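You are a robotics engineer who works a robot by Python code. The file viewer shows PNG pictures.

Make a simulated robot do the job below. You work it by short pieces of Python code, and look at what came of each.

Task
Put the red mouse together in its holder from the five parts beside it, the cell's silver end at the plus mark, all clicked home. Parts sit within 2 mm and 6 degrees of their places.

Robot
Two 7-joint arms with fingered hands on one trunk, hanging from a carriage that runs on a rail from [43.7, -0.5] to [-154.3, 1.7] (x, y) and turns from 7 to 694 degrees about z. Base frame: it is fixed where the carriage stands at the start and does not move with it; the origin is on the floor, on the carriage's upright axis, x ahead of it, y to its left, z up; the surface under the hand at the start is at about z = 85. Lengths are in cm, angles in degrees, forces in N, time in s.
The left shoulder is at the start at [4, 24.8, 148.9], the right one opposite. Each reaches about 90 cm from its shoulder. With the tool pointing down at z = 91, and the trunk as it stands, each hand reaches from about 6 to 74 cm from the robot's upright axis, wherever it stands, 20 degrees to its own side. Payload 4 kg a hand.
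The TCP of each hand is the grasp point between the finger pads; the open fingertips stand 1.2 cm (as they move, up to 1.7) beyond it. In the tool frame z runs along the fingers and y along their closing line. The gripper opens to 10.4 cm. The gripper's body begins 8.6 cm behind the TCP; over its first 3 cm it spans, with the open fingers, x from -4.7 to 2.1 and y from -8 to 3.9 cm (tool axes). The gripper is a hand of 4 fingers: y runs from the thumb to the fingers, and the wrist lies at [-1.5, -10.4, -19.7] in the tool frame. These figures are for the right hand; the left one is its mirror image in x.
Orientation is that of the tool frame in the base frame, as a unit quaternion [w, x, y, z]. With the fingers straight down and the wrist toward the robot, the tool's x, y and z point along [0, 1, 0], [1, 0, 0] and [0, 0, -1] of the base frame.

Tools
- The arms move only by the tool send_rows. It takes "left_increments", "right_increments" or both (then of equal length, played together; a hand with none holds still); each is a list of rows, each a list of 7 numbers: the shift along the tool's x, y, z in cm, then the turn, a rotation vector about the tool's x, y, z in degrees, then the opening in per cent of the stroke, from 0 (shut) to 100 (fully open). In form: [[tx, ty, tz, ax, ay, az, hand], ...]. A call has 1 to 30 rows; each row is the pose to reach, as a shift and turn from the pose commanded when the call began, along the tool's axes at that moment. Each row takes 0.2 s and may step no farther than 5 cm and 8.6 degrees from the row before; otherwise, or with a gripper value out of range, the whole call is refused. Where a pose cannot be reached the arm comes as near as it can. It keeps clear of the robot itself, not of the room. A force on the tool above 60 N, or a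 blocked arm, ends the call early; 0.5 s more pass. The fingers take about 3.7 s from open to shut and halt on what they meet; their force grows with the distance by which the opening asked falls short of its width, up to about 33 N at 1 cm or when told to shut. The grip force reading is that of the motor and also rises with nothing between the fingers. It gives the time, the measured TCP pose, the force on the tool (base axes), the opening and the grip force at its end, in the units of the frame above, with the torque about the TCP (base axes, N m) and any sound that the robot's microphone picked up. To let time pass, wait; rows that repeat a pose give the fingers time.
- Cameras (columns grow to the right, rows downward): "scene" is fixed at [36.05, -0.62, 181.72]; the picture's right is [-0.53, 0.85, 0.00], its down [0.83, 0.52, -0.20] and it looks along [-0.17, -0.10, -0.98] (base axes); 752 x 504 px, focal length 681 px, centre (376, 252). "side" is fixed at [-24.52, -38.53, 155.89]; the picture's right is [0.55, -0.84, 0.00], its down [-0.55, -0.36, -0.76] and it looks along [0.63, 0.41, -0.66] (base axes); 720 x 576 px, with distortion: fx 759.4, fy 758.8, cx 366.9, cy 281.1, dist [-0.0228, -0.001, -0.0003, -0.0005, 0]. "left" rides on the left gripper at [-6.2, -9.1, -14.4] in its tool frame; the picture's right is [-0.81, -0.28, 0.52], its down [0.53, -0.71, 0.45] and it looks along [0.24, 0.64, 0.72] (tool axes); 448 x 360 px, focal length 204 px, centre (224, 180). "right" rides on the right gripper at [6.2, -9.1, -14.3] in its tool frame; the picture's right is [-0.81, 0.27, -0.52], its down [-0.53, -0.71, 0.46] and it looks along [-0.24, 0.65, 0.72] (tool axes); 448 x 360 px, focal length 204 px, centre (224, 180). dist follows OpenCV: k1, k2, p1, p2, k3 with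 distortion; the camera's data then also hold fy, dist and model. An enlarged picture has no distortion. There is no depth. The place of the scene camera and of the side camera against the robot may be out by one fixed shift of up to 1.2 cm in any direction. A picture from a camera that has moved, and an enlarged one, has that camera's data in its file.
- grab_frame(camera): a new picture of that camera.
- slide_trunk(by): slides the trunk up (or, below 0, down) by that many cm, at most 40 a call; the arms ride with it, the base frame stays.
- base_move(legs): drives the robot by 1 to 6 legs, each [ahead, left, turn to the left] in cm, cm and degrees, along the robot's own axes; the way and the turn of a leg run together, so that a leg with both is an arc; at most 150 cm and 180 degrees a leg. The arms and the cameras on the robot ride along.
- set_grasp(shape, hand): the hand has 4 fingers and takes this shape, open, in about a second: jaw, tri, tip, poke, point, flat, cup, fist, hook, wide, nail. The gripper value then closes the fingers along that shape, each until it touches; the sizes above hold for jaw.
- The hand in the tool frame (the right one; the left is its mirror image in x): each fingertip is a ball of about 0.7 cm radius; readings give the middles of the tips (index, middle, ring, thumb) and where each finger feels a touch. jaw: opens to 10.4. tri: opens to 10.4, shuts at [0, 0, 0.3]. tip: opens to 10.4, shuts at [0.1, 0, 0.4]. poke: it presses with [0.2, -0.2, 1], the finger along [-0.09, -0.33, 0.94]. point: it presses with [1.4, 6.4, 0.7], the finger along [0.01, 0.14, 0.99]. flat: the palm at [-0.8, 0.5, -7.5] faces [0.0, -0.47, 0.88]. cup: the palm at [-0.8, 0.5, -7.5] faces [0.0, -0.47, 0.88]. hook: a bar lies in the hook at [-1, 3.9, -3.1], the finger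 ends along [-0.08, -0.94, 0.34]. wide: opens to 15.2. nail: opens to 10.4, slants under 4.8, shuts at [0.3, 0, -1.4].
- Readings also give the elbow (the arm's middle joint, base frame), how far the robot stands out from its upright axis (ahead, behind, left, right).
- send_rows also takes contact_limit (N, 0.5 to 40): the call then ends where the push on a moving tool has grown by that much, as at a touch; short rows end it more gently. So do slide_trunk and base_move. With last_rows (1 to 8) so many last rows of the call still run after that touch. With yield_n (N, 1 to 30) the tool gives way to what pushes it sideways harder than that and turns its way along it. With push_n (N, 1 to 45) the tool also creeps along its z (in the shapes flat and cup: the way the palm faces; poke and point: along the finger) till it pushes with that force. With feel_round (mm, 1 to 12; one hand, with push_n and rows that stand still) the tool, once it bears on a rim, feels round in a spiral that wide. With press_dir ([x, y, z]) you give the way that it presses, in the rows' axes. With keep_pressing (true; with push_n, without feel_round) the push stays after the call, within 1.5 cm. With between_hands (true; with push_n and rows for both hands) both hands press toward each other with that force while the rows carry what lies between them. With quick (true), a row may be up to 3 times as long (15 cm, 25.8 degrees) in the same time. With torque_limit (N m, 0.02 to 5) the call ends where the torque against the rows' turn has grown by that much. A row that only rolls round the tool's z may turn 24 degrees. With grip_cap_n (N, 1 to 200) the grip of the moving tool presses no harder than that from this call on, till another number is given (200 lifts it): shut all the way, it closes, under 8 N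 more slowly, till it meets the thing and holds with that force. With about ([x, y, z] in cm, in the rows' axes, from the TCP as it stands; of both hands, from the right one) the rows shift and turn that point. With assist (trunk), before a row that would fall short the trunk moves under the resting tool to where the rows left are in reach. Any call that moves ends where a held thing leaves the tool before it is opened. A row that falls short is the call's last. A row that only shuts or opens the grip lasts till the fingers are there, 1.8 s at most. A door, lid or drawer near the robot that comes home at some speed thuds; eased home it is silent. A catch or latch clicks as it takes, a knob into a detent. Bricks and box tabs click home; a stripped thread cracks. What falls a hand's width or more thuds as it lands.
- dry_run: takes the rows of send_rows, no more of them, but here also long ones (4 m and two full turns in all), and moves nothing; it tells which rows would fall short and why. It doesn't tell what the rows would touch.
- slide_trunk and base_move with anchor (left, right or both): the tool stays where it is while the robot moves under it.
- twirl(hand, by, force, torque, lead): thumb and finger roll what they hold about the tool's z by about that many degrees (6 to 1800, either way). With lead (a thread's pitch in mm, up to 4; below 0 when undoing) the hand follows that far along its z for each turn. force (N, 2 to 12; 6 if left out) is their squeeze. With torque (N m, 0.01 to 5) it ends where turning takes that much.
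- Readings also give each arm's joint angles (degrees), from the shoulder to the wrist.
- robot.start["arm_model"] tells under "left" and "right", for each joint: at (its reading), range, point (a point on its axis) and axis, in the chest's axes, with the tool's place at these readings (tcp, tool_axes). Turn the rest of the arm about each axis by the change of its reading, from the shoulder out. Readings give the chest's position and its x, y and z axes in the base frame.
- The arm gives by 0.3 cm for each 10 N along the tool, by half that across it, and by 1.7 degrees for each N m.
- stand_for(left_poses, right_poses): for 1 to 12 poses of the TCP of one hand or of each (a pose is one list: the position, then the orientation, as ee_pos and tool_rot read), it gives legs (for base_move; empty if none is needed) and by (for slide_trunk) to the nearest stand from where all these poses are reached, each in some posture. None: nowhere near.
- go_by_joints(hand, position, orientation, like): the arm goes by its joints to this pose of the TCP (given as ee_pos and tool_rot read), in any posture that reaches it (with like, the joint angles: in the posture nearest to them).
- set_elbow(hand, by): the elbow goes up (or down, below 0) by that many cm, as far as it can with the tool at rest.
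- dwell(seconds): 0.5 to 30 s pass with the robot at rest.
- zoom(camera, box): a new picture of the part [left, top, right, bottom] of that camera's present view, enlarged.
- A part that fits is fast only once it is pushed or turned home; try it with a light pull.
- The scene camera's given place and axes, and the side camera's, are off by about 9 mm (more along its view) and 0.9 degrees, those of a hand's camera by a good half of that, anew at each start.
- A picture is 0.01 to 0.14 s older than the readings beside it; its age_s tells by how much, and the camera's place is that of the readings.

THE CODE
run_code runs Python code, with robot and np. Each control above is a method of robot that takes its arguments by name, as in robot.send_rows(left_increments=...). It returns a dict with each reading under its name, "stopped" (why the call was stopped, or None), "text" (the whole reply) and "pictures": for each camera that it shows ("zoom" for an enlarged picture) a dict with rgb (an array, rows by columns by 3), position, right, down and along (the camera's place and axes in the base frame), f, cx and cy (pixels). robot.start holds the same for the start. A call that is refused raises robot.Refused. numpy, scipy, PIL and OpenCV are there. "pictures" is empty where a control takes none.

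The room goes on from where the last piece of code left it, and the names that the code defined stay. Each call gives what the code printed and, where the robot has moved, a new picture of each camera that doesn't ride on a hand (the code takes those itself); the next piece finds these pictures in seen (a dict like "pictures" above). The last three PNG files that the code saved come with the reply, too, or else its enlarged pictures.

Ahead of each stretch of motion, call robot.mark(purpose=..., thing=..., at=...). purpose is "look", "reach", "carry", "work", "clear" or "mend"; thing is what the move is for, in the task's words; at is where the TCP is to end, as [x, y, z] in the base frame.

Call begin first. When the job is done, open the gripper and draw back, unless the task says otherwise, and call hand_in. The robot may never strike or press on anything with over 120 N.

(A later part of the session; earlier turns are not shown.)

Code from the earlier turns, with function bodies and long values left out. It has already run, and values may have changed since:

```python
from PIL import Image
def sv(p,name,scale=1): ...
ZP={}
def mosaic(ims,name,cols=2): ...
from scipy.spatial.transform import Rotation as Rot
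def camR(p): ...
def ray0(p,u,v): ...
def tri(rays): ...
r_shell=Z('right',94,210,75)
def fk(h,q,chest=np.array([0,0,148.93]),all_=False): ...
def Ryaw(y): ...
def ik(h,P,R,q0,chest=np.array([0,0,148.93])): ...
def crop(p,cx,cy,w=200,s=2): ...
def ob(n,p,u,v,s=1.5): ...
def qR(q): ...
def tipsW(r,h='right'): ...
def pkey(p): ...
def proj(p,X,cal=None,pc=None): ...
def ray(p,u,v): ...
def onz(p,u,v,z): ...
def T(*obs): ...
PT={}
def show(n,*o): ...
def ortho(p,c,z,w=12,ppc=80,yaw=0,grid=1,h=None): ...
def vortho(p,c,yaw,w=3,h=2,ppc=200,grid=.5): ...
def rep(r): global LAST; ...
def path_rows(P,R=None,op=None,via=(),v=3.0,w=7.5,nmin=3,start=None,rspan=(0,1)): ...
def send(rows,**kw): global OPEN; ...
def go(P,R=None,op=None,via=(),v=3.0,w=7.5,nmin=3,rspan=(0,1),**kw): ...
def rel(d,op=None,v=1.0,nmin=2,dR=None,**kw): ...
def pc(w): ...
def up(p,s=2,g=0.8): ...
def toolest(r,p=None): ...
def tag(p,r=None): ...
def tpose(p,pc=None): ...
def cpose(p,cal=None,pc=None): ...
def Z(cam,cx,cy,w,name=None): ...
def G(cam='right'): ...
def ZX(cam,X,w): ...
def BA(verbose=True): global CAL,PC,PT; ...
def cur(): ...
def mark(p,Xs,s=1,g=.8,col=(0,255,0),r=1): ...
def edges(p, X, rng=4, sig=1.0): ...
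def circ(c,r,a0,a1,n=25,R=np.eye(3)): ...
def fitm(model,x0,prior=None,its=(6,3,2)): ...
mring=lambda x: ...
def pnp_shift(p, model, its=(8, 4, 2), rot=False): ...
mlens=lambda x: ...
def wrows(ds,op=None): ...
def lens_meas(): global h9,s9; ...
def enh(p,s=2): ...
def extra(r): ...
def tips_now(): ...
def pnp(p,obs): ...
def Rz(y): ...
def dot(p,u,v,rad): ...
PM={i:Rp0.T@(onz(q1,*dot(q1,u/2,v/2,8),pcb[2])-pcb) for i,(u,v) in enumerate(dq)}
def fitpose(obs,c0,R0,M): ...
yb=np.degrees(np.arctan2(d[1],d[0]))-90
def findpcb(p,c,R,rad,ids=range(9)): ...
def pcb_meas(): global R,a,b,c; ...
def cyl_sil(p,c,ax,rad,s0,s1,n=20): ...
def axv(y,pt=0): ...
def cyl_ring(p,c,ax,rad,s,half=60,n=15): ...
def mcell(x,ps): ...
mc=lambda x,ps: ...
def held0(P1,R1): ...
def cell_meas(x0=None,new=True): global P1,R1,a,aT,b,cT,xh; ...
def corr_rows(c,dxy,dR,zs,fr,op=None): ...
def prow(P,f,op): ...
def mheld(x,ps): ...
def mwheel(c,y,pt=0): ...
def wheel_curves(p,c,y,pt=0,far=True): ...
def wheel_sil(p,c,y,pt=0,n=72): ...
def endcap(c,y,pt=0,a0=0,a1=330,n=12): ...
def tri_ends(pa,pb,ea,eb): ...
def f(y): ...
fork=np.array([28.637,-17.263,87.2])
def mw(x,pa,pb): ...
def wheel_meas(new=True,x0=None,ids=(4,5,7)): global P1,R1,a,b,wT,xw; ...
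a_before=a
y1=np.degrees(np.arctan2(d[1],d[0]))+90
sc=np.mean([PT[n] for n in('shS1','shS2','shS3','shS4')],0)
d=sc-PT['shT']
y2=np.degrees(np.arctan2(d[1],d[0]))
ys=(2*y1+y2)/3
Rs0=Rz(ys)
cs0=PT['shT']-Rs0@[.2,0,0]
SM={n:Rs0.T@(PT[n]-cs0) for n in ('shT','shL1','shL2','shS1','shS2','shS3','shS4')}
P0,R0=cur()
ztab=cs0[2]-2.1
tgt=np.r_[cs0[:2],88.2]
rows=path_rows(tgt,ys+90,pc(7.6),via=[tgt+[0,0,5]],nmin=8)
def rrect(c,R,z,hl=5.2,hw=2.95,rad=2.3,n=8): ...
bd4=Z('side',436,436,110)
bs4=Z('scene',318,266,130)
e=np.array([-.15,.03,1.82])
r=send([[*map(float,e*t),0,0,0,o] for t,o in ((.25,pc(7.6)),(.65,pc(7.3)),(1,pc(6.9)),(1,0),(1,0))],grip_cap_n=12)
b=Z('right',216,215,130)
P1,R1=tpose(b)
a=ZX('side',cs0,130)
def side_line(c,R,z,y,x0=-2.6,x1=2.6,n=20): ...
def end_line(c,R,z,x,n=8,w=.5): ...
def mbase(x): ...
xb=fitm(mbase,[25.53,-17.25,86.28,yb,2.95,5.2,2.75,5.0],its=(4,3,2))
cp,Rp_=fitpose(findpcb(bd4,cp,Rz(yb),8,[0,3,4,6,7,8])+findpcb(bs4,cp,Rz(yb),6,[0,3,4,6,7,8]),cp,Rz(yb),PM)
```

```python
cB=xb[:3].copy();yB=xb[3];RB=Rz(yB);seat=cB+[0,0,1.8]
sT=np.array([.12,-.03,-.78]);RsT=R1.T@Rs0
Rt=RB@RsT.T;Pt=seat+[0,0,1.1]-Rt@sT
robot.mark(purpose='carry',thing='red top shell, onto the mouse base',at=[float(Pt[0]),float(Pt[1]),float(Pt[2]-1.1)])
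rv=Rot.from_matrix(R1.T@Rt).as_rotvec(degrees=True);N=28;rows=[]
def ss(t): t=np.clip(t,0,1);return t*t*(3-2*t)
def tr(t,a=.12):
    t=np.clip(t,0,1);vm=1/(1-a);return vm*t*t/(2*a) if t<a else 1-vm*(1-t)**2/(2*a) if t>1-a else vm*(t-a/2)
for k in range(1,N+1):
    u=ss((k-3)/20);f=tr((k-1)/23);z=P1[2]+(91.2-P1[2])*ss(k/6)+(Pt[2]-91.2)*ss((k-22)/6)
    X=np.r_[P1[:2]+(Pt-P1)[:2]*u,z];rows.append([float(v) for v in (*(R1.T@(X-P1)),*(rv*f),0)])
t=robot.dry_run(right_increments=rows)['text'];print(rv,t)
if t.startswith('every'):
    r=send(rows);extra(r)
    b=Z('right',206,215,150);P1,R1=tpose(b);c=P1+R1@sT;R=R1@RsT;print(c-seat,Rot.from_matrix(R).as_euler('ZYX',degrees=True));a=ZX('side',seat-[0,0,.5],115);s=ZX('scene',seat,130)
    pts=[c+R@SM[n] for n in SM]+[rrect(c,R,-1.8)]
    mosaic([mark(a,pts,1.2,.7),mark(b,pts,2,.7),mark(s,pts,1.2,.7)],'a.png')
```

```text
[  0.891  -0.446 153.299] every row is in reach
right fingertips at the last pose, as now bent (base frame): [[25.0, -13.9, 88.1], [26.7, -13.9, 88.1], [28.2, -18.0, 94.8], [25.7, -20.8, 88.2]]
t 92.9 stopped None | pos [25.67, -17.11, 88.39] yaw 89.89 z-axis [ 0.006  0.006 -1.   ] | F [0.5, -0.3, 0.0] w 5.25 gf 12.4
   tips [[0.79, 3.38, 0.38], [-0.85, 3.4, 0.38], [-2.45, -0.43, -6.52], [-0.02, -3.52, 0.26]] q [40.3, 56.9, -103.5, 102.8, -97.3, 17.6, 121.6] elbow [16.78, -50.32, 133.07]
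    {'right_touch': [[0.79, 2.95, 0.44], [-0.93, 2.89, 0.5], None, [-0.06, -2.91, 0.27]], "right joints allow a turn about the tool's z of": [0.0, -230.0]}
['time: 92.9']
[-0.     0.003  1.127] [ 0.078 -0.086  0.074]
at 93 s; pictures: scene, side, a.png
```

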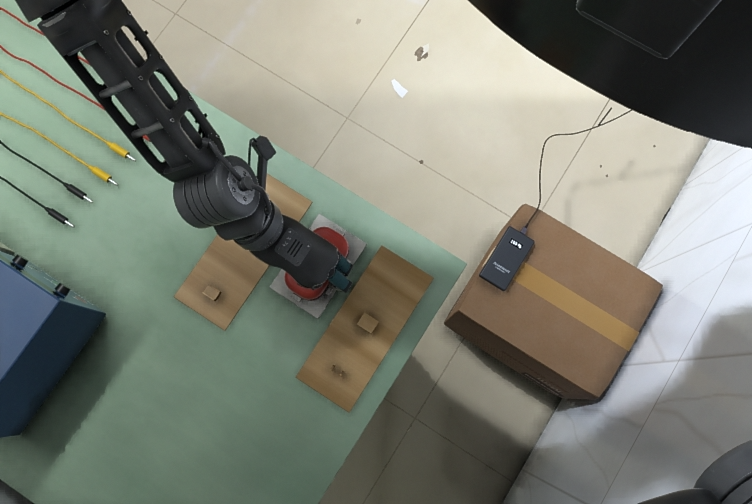

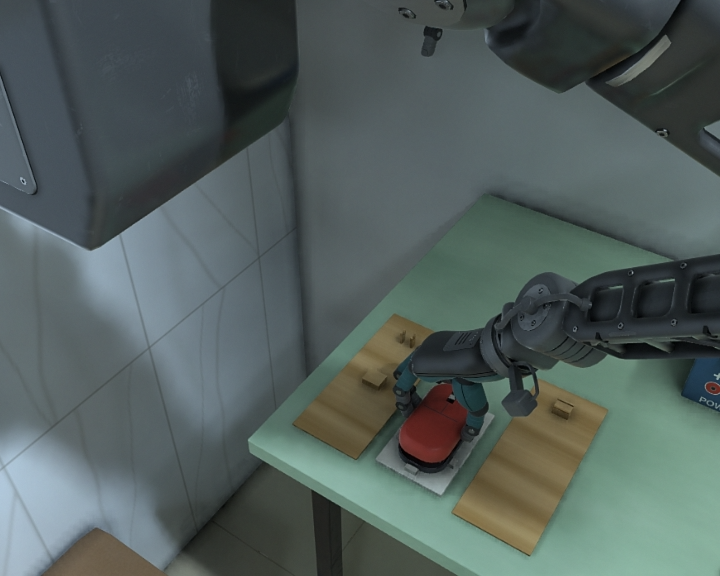

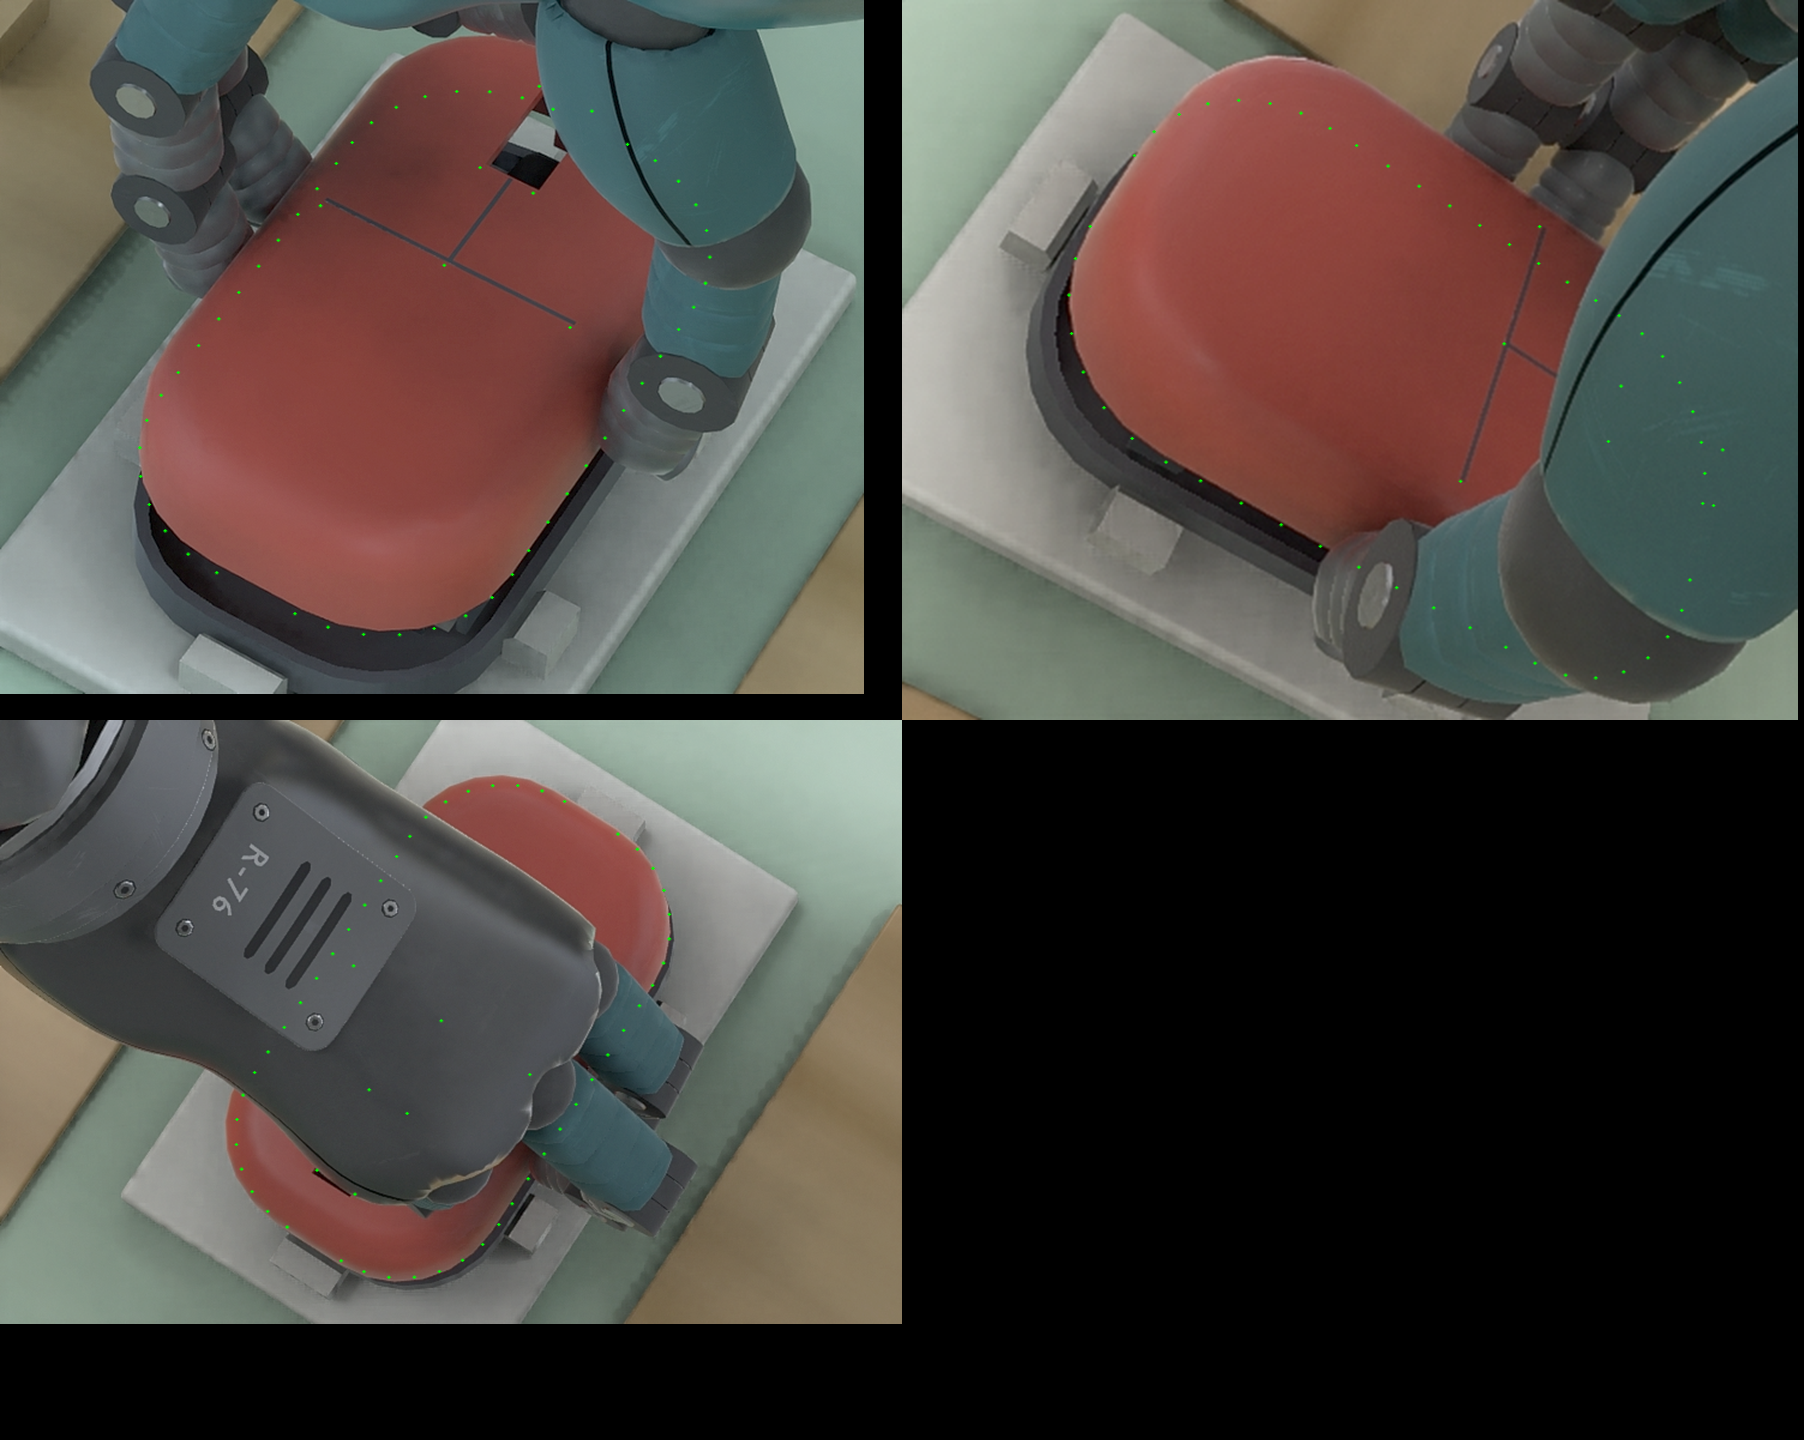

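```python
def outline(g):
    hl,hw,rad=g[:3];P=[];Nn=[]
    for (sx,sy,a0) in ((1,1,0),(-1,1,90),(-1,-1,180),(1,-1,270)):
        for t in np.radians(np.linspace(a0+3,a0+87,15)):
            n=np.array([np.cos(t),np.sin(t),0]);P.append(np.array([sx*(hl-rad),sy*(hw-rad),0])+rad*n);Nn.append(n)
        t=np.radians(a0+90);n=np.array([np.cos(t),np.sin(t),0]);tg=np.array([-n[1],n[0],0])
        L,dn,m=(2.7,hw,20) if a0 in(0,180) else (.45,hl,5)
        for s_ in np.linspace(-L,L,m): P.append(n*dn+tg*s_);Nn.append(n)
    return np.array(P),np.array(Nn)
GS=np.array([5.2,2.95,2.3,1.8,.8]);P_ref,_=outline(GS)
def shell_sil(p,c,R,g,sel=None):
    P,Nn=outline(g);o=R.T@(cpose(p)[0]-c);out=[]
    for q,n in zip(P,Nn):
        v=o-q
        if v@n>0: out.append(q+[0,0,-g[3]])
        else:
            ctr=q-n*g[4]-[0,0,g[4]];v=o-ctr;th=np.arctan2(v[2],v@n)-np.arccos(g[4]/np.hypot(v[2],v@n));out.append(ctr+g[4]*(np.cos(th)*n+[0,0,np.sin(th)]))
    X=c+np.array(out)@R.T
    if sel is None: return [(p,X)]
    m=sel(P_ref[:,0],P_ref[:,1]);idx=np.where(m)[0]
    return [(p,X[s_]) for s_ in np.split(idx,np.where(np.diff(idx)>1)[0]+1) if len(s_)>2]
xg=fitm(lambda x:[m for p in (*ZP['shell'],r_shell) for m in shell_sil(p,cs0+Rs0@[x[5],x[6],0],Rs0@Rz(x[7]),x[:5])],np.r_[GS,0,0,0],its=(4,3,2))
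GS=xg[:5];off=np.array([xg[5],xg[6],0]);SM2={n:Rz(xg[7]).T@(SM[n]-off) for n in SM};print(SM2)
def RR(x): return Rot.from_euler('ZYX',x[3:6],degrees=True).as_matrix()
def seg(c,R,A,B,n=8,t0=.1,t1=.9): return c+(np.array(A)+np.linspace(t0,t1,n)[:,None]*(np.array(B)-A))@R.T
def mshell(x):
    c,R=x[:3],RR(x)
    return shell_sil(a,c,R,GS,lambda X,Y:(X<-1.3)|((Y>1.5)&(X>1.8)))+shell_sil(s,c,R,GS,lambda X,Y:(X<-3.7)|(X>3.4)|((Y>0)&(X<-2.2)))+[(a,seg(c,R,SM2['shS1'],SM2['shS4']))]
def shell_meas(x0=None,new=True):
    global a,s,xs,P1,R1
    if new: a=ZX('side',seat-[0,0,.5],115);s=ZX('scene',seat,130)
    P1,R1=tpose(G())
    if x0 is None: x0=np.r_[P1+R1@sT,Rot.from_matrix(R1@RsT).as_euler('ZYX',degrees=True)]
    xs=fitm(mshell,x0,its=(7,4,2,2));print('err',xs[:3]-seat,'yaw',xs[3]-yB,'tilt',xs[4:],'in hand',R1.T@(xs[:3]-P1))
    pts=[xs[:3]+RR(xs)@SM2[n] for n in SM2]
    mosaic([mark(p,[X for q,X in mshell(xs) if q is p]+pts,1.3,.7) for p in (a,s)],'a.png')
shell_meas(np.r_[c+[.08,-.04,.02],0,0,0],False)
```

```text
fit [ 5.186  2.937  2.227  1.852  0.914 -0.01  -0.013  0.003] rms 0.63 n 328 sd [0.004 0.003 0.011 0.007 0.01  0.002 0.002 0.044]
{'shT': array([0.21 , 0.013, 0.   ]), 'shL1': array([ 0.194,  2.105, -0.002]), 'shL2': array([ 0.199, -2.085, -0.001]), 'shS1': array([ 2.144,  0.455, -0.001]), 'shS2': array([ 4.054,  0.459, -0.003]), 'shS3': array([ 4.05 , -0.443, -0.002]), 'shS4': array([ 2.145, -0.447, -0.001])}
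fit [ 25.641 -17.242  89.199  -0.364   0.698   0.447] rms 0.67 n 130 sd [0.003 0.007 0.005 0.073 0.096 0.275]
err [ 0.111 -0.018  1.125] yaw -0.24065704307141123 tilt [0.698 0.447] in hand [ 0.009 -0.051 -0.777]
at 93 s; pictures: a.png
```

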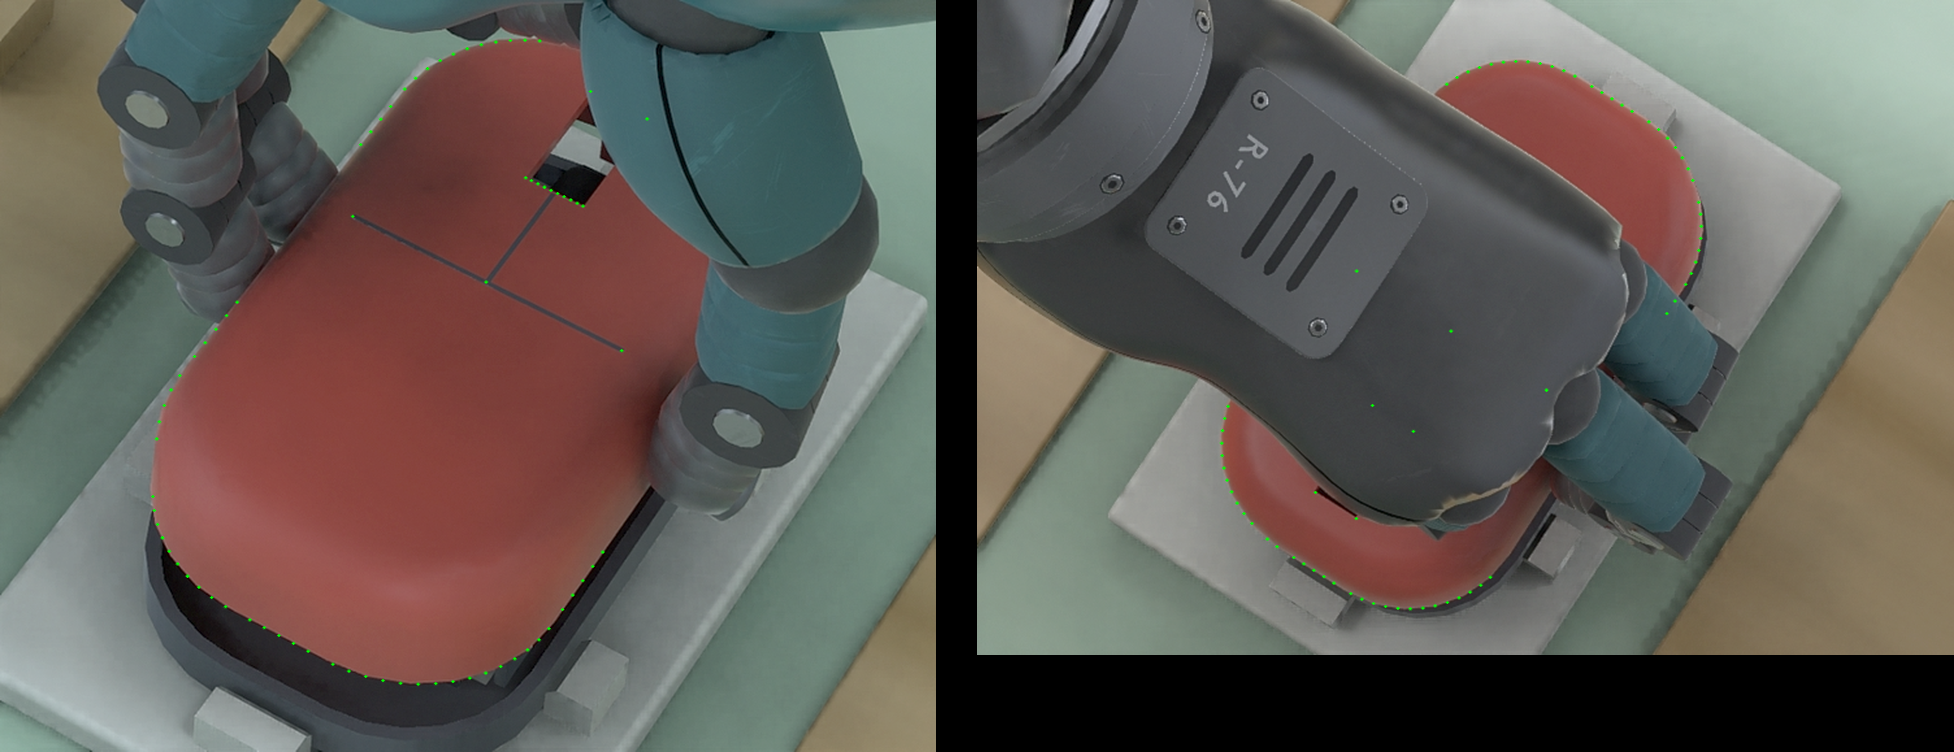

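```python
sT=R1.T@(xs[:3]-P1);RsT=R1.T@RR(xs)
r=send(corr_rows(xs[:3],[-.105,.018],[-.2,-.6,.2],[.15,.4,.64],[.6,1,1]),contact_limit=3);extra(r)
shell_meas()
```

```text
t 93.9 stopped None | pos [25.68, -17.26, 87.85] yaw 90.00 z-axis [ 0.018  0.002 -1.   ] | F [0.6, -0.6, -0.5] w 5.25 gf 12.0
   tips [[0.79, 3.38, 0.38], [-0.85, 3.4, 0.38], [-2.45, -0.43, -6.52], [-0.02, -3.52, 0.26]] q [39.5, 56.2, -103.6, 101.7, -98.6, 16.5, 122.1] elbow [16.63, -49.86, 132.62]
    {'right_touch': [[0.78, 2.95, 0.38], [-0.91, 2.91, 0.31], None, [0.05, -2.86, 0.27]], "right joints allow a turn about the tool's z of": [0.0, -230.0]}
['time: 93.9']
fit [ 25.517 -17.222  88.47   -0.292   0.164   0.332] rms 0.52 n 128 sd [0.003 0.005 0.004 0.054 0.078 0.217]
err [-0.013  0.002  0.396] yaw -0.1685000942806753 tilt [0.164 0.332] in hand [ 0.05  0.03 -0.75]
at 94 s; pictures: scene, side, a.png
```

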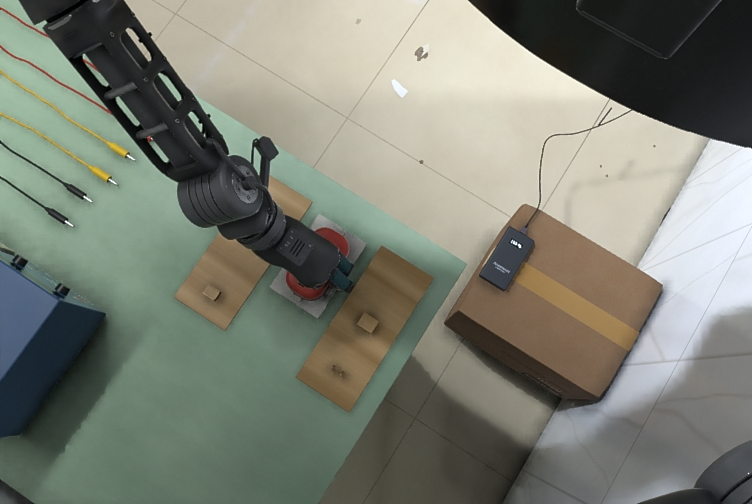

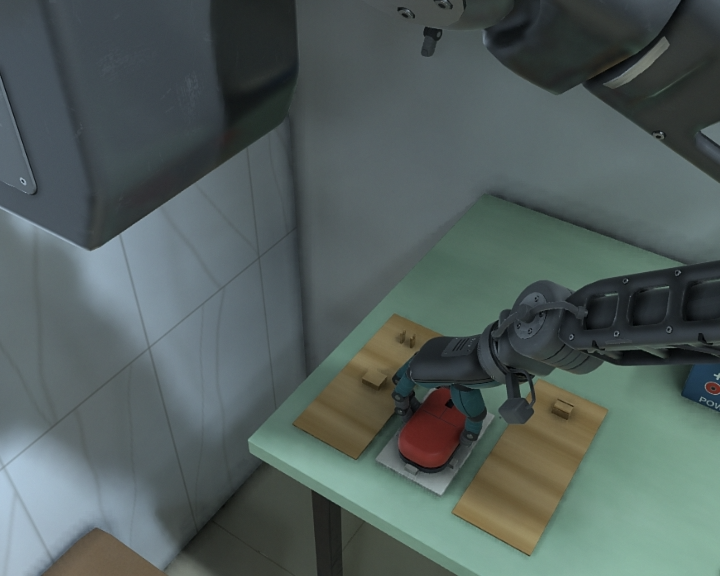

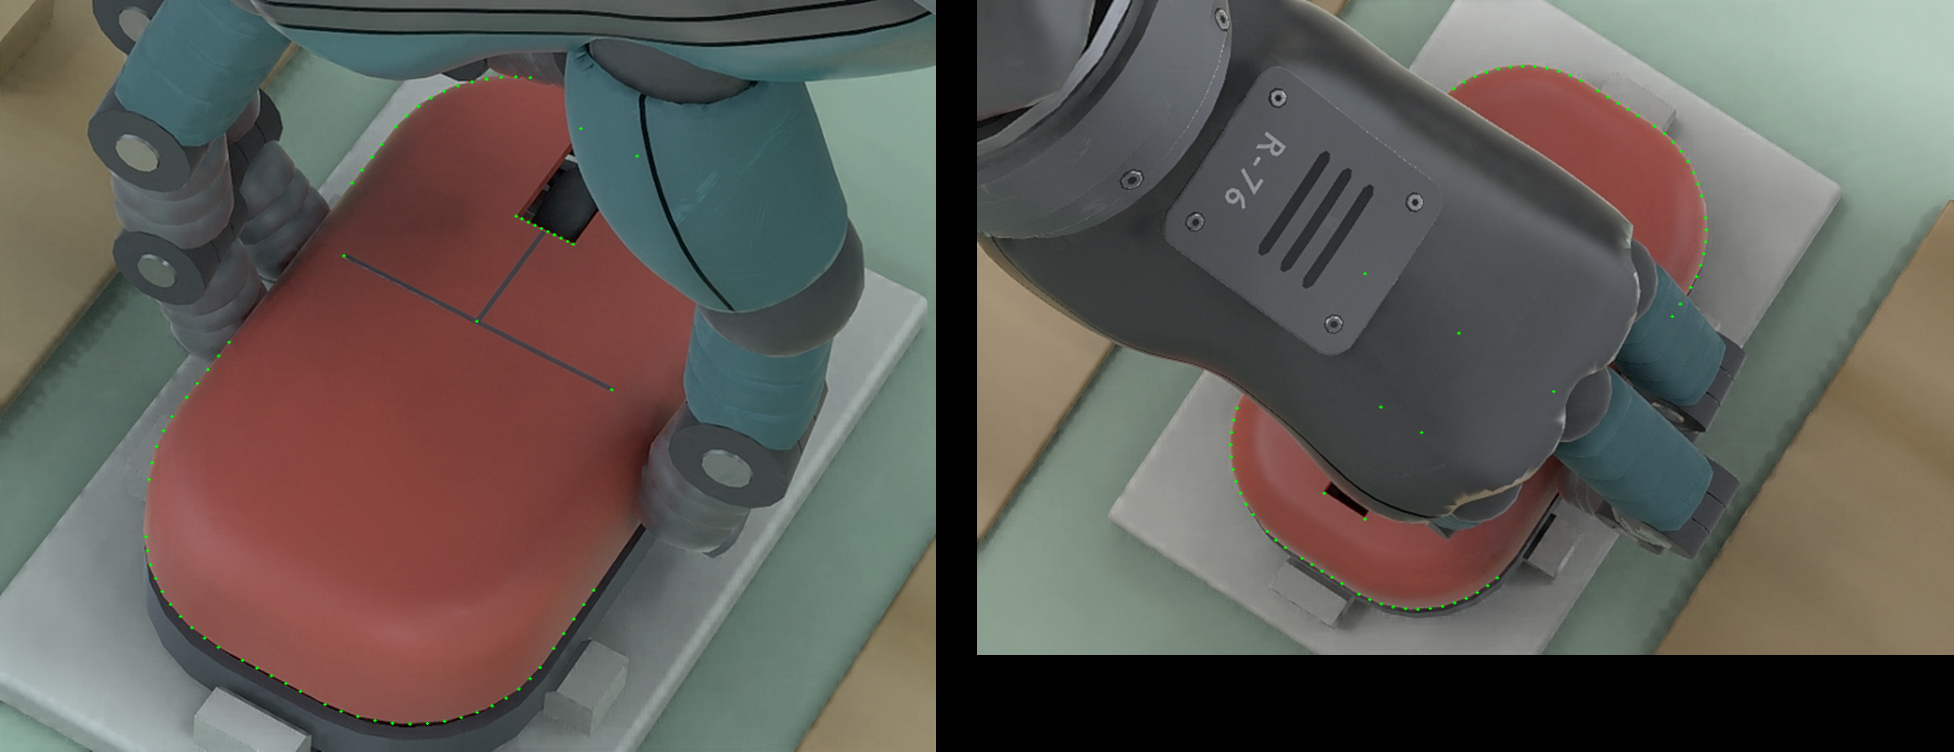

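```python
robot.mark(purpose='work',thing='red top shell, press until it clicks',at=[25.6,-17.25,87.35])
r=send(wrows([[0.01,0,-z] for z in (.12,.26,.42,.58,.74,.9)]),contact_limit=18,grip_cap_n=20);extra(r)
shell_meas(np.r_[seat+[0,0,.08],yB,0,0])
```

```text
t 95.4 stopped None | pos [25.54, -17.29, 87.26] yaw 90.00 z-axis [ 0.02   0.004 -1.   ] | F [-0.5, -0.1, 8.2] w 4.9 gf 20.2
   tips [[0.87, 3.35, 0.35], [-0.8, 3.39, 0.37], [-2.45, -0.43, -6.52], [-0.03, -3.33, 0.32]] q [39.1, 55.6, -103.5, 100.6, -96.9, 16.1, 120.1] elbow [16.68, -49.74, 132.65]
    {'right_touch': [[0.92, 2.95, 0.37], [-0.91, 2.87, 0.4], None, [-0.01, -2.98, 0.34]], "right joints allow a turn about the tool's z of": [0.0, -230.0], 'heard': 'snap'}
['time: 95.4', 'heard: snap']
fit [ 25.551 -17.225  88.065   1.217  -0.071   0.275] rms 0.65 n 123 sd [0.004 0.007 0.006 0.071 0.102 0.267]
err [ 0.021 -0.002 -0.009] yaw 1.339905285282479 tilt [-0.071  0.275] in hand [ 0.032  0.029 -0.861]
at 95 s; pictures: scene, side, a.png
```

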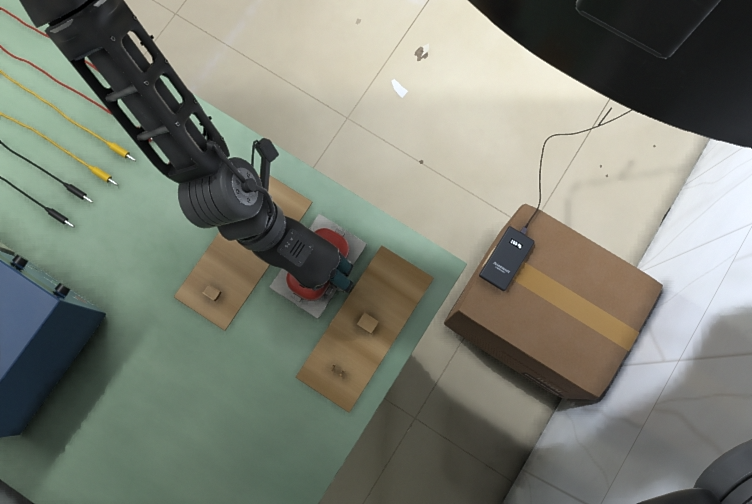

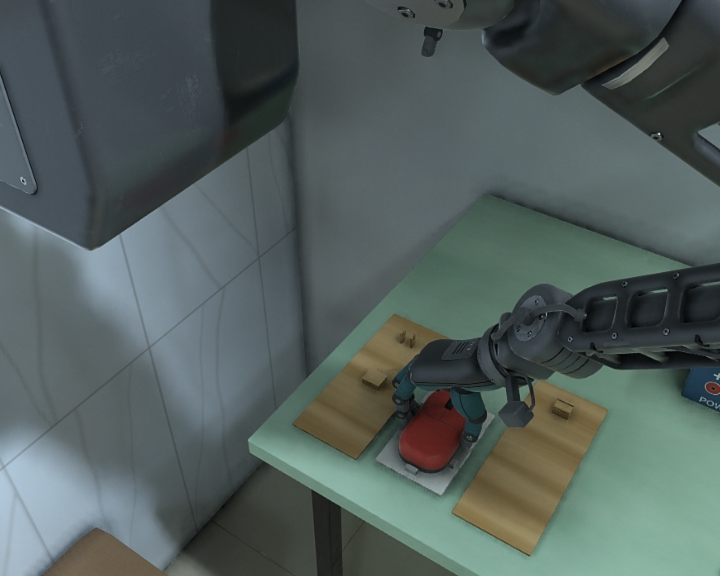

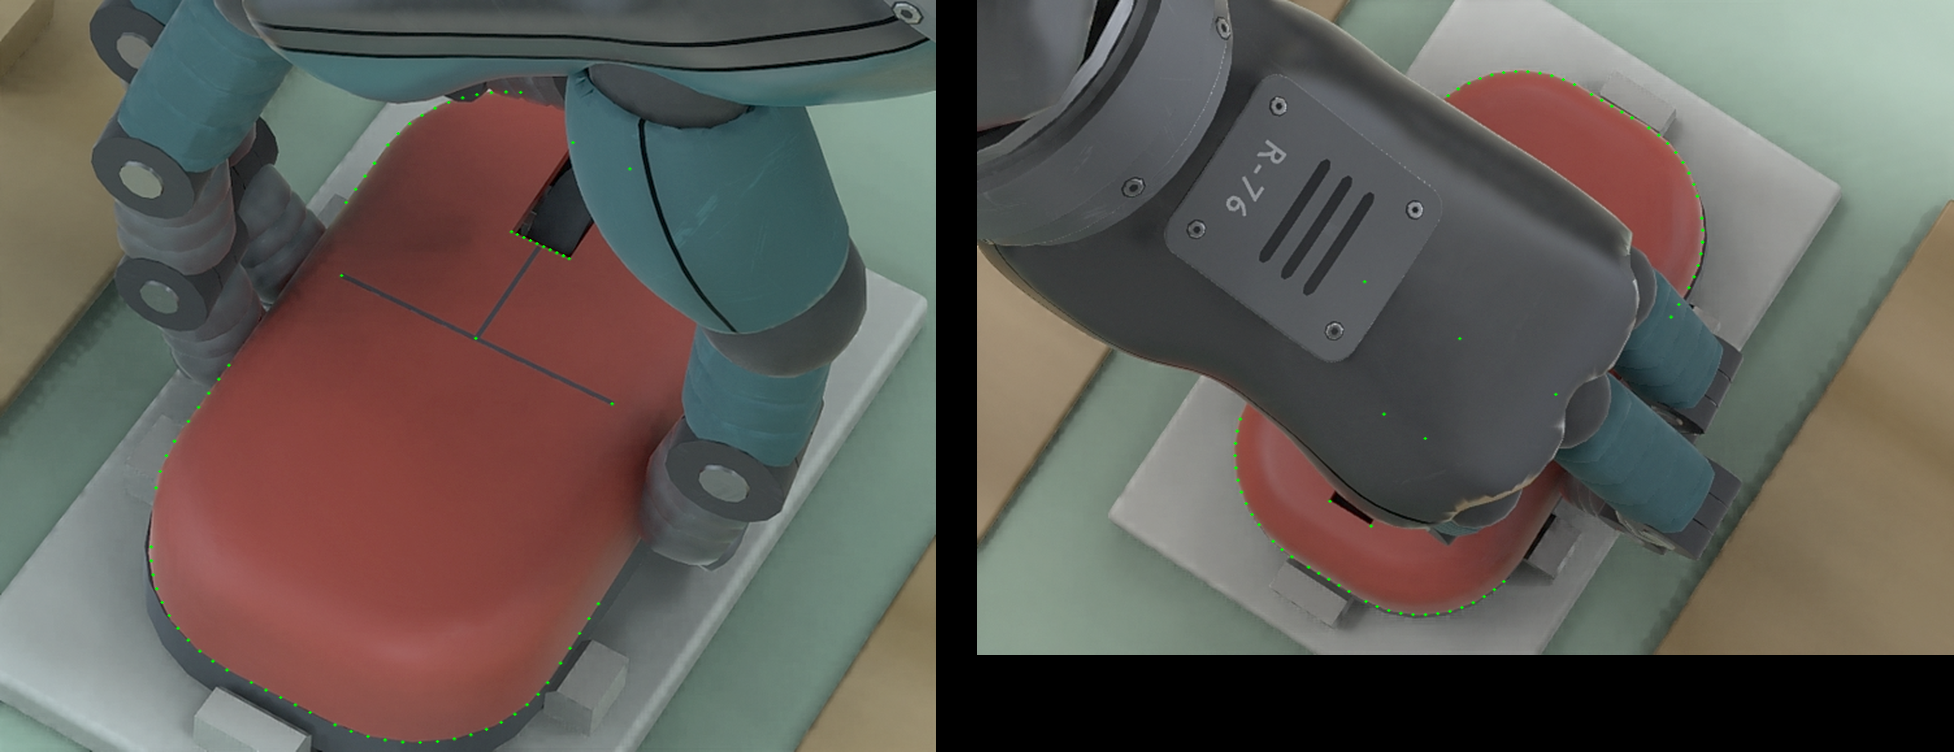

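```python
r=send([[0,0,0,0,0,w,0] for w in (.6,1.2,1.2,1.2,1.2)],push_n=18);extra(r)
shell_meas(np.r_[seat,yB+.5,0,0])
def base_chk(x0=None):
    def m(x):
        c=np.r_[x[:2],cB[2]+x[3]];R=Rz(x[2])
        P,Nn=outline([5.2,2.95,2.25]);out=[]
        for sel in ((P[:,0]<-3.3)&(P[:,1]<-1.1),(P[:,0]<-4.3)&(P[:,1]>1.3),(P[:,1]<-2.9)&(P[:,0]>-1.3)&(P[:,0]<0)):
            idx=np.where(sel)[0];out.append((a,c+(P[idx]+[0,0,-.7])@R.T))
        return out
    return m
m=base_chk();Image.fromarray(mark(a,[X for p,X in m([*cB[:2],yB,0])]+[rrect(cB,RB,0)],1.8,.6)).save('b.png')
```

```text
t 96.7 stopped None | pos [25.65, -17.17, 87.14] yaw 89.20 z-axis [ 0.02   0.004 -1.   ] | F [-5.0, -2.1, 17.3] w 4.93 gf 19.9
   tips [[0.87, 3.35, 0.35], [-0.88, 3.29, 0.44], [-2.45, -0.43, -6.52], [-0.01, -3.49, 0.28]] q [38.8, 55.5, -103.3, 100.6, -98.3, 15.5, 121.9] elbow [16.65, -49.89, 132.42]
    {'left_mean force': [0.36, 0.0, -0.32], 'right_mean force': [-3.71, -0.87, 17.54], 'right_touch': [[0.87, 2.89, 0.41], [-0.86, 2.88, 0.53], None, [-0.04, -2.99, 0.34]], "right joints allow a turn about the tool's z of": [0.0, -230.0]}
['time: 96.7']
fit [ 25.552 -17.213  88.065   0.57    0.003   0.318] rms 0.64 n 122 sd [0.004 0.006 0.006 0.069 0.101 0.263]
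err [ 0.022  0.01  -0.009] yaw 0.6929497035219233 tilt [0.003 0.318] in hand [ 0.089 -0.078 -0.937]
at 97 s; pictures: scene, side, a.png, b.png
```

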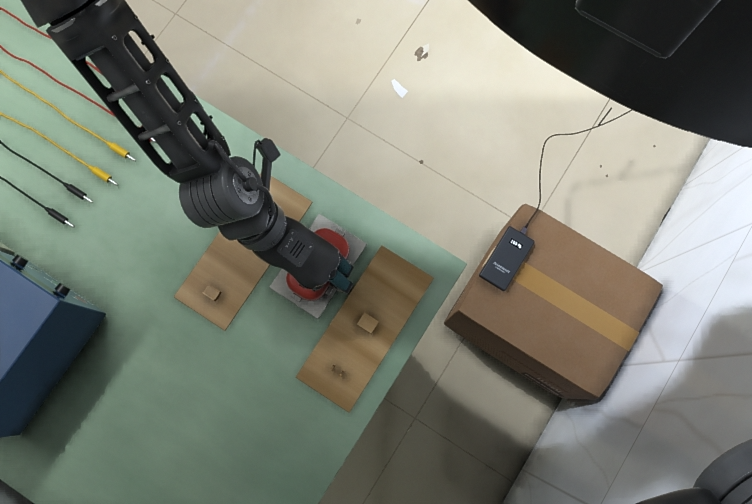

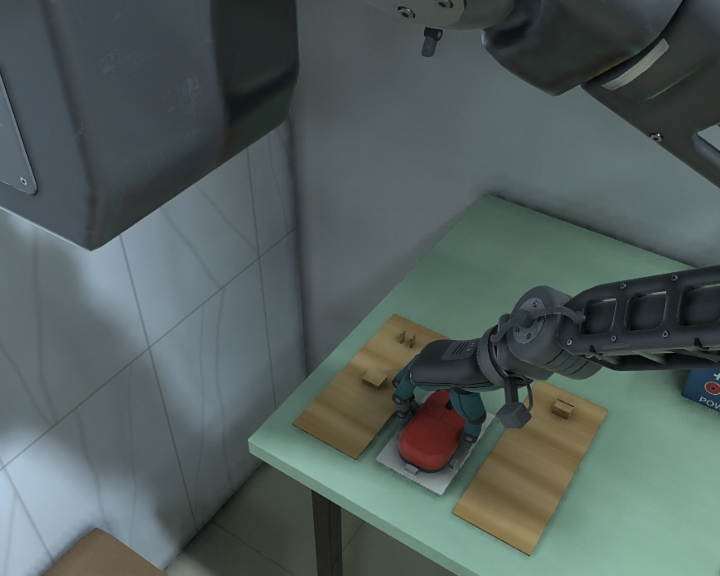

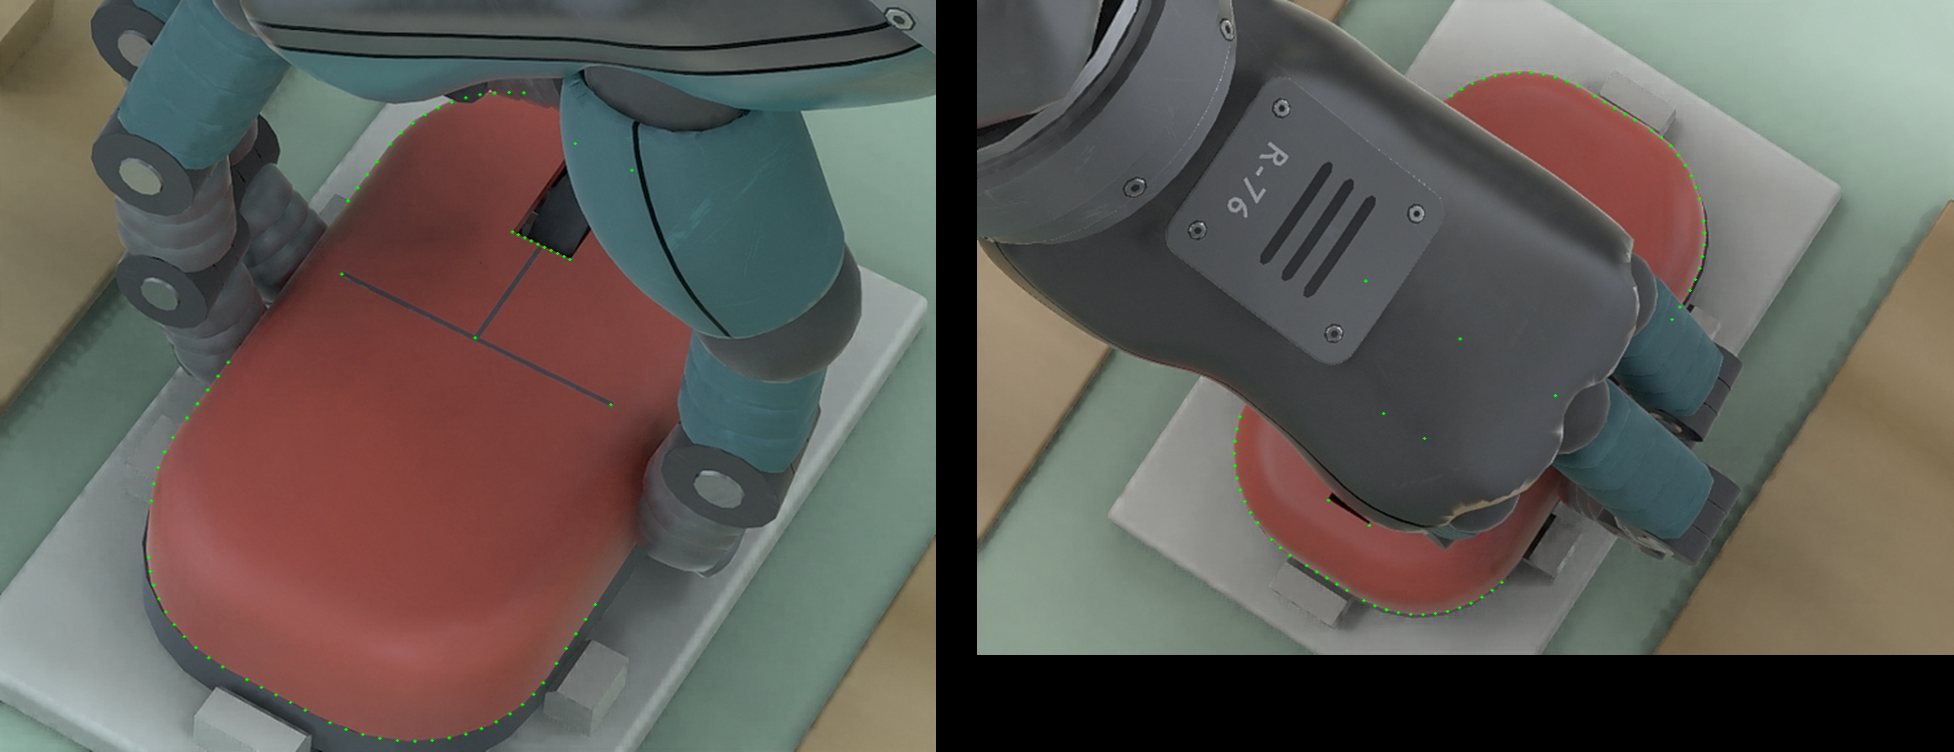

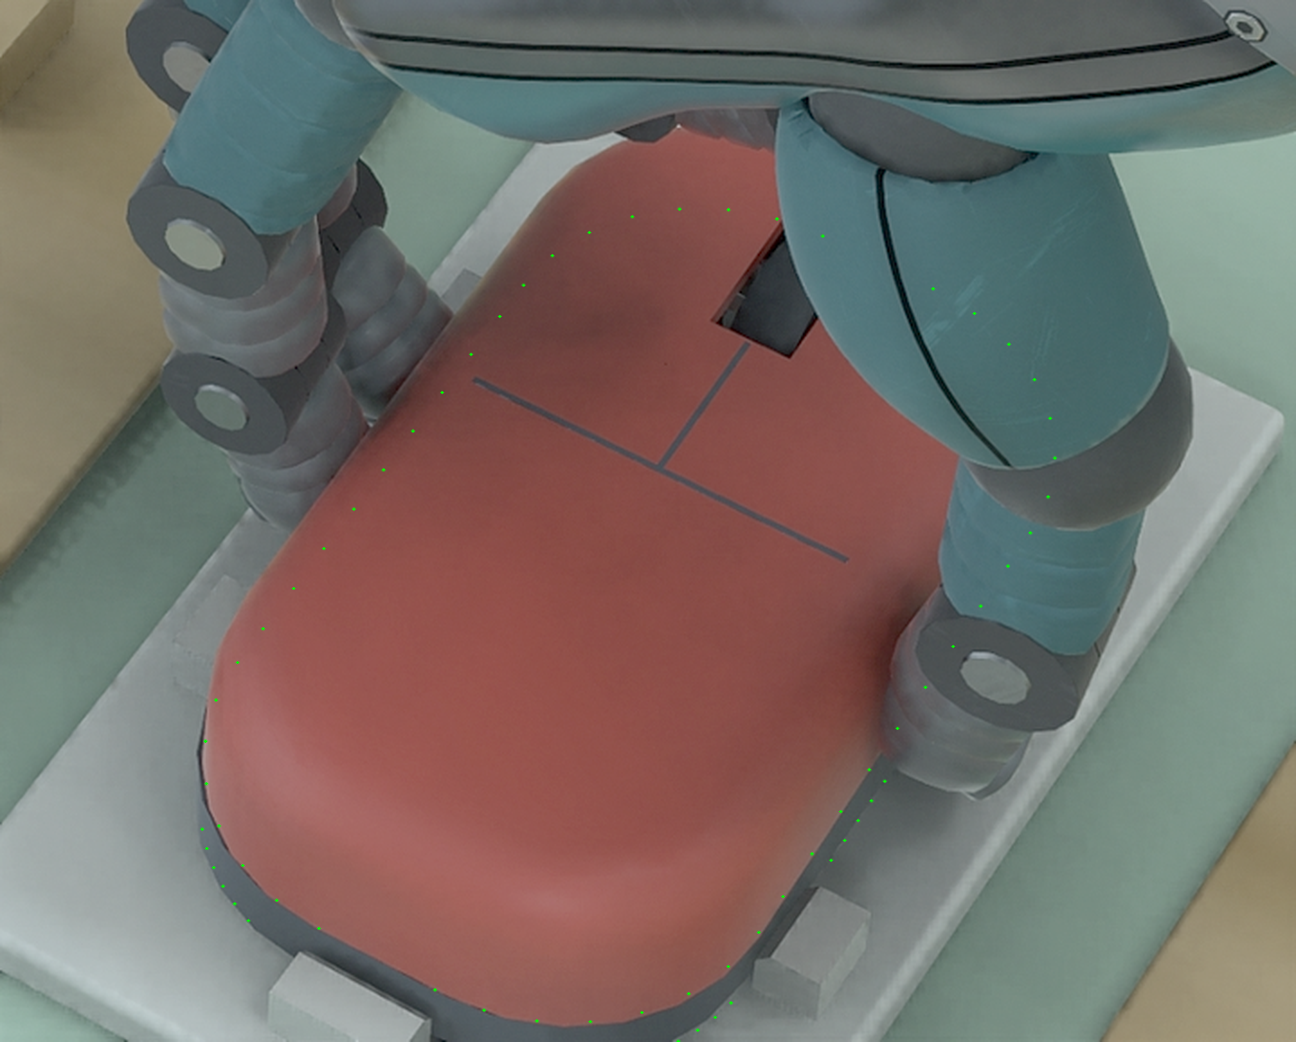

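```python
e0=Z('side',425,457,60)
r=send(wrows([[-.04,0,.3],[-.08,-.02,.6],[-.08,-.02,.85]]));extra(r)
shell_meas(np.r_[seat+[0,0,.12],yB+.5,0,0])
e1=Z('side',425,457,60);mosaic([up(e0,1.2,.6),up(e1,1.2,.6)],'b.png')
```

```text
t 97.7 stopped None | pos [25.61, -17.2, 87.49] yaw 89.20 z-axis [ 0.022  0.002 -1.   ] | F [0.1, 2.9, -1.3] w 4.93 gf 19.6
   tips [[0.87, 3.35, 0.35], [-0.88, 3.43, 0.39], [-2.45, -0.43, -6.52], [0.09, -3.43, 0.27]] q [38.7, 56.1, -103.1, 101.3, -99.7, 15.7, 123.2] elbow [16.4, -50.33, 132.63]
    {'right_touch': [[0.81, 2.87, 0.43], [-0.96, 2.87, 0.42], None, [0.02, -2.9, 0.37]], "right joints allow a turn about the tool's z of": [0.0, -230.0]}
['time: 97.7']
fit [ 25.529 -17.246  88.099   0.134  -0.243   0.496] rms 0.61 n 123 sd [0.003 0.006 0.006 0.067 0.099 0.266]
err [-0.001 -0.023  0.026] yaw 0.25733562130300686 tilt [-0.243  0.496] in hand [ 0.019 -0.038 -0.745]
at 98 s; pictures: scene, side, a.png, b.png
```

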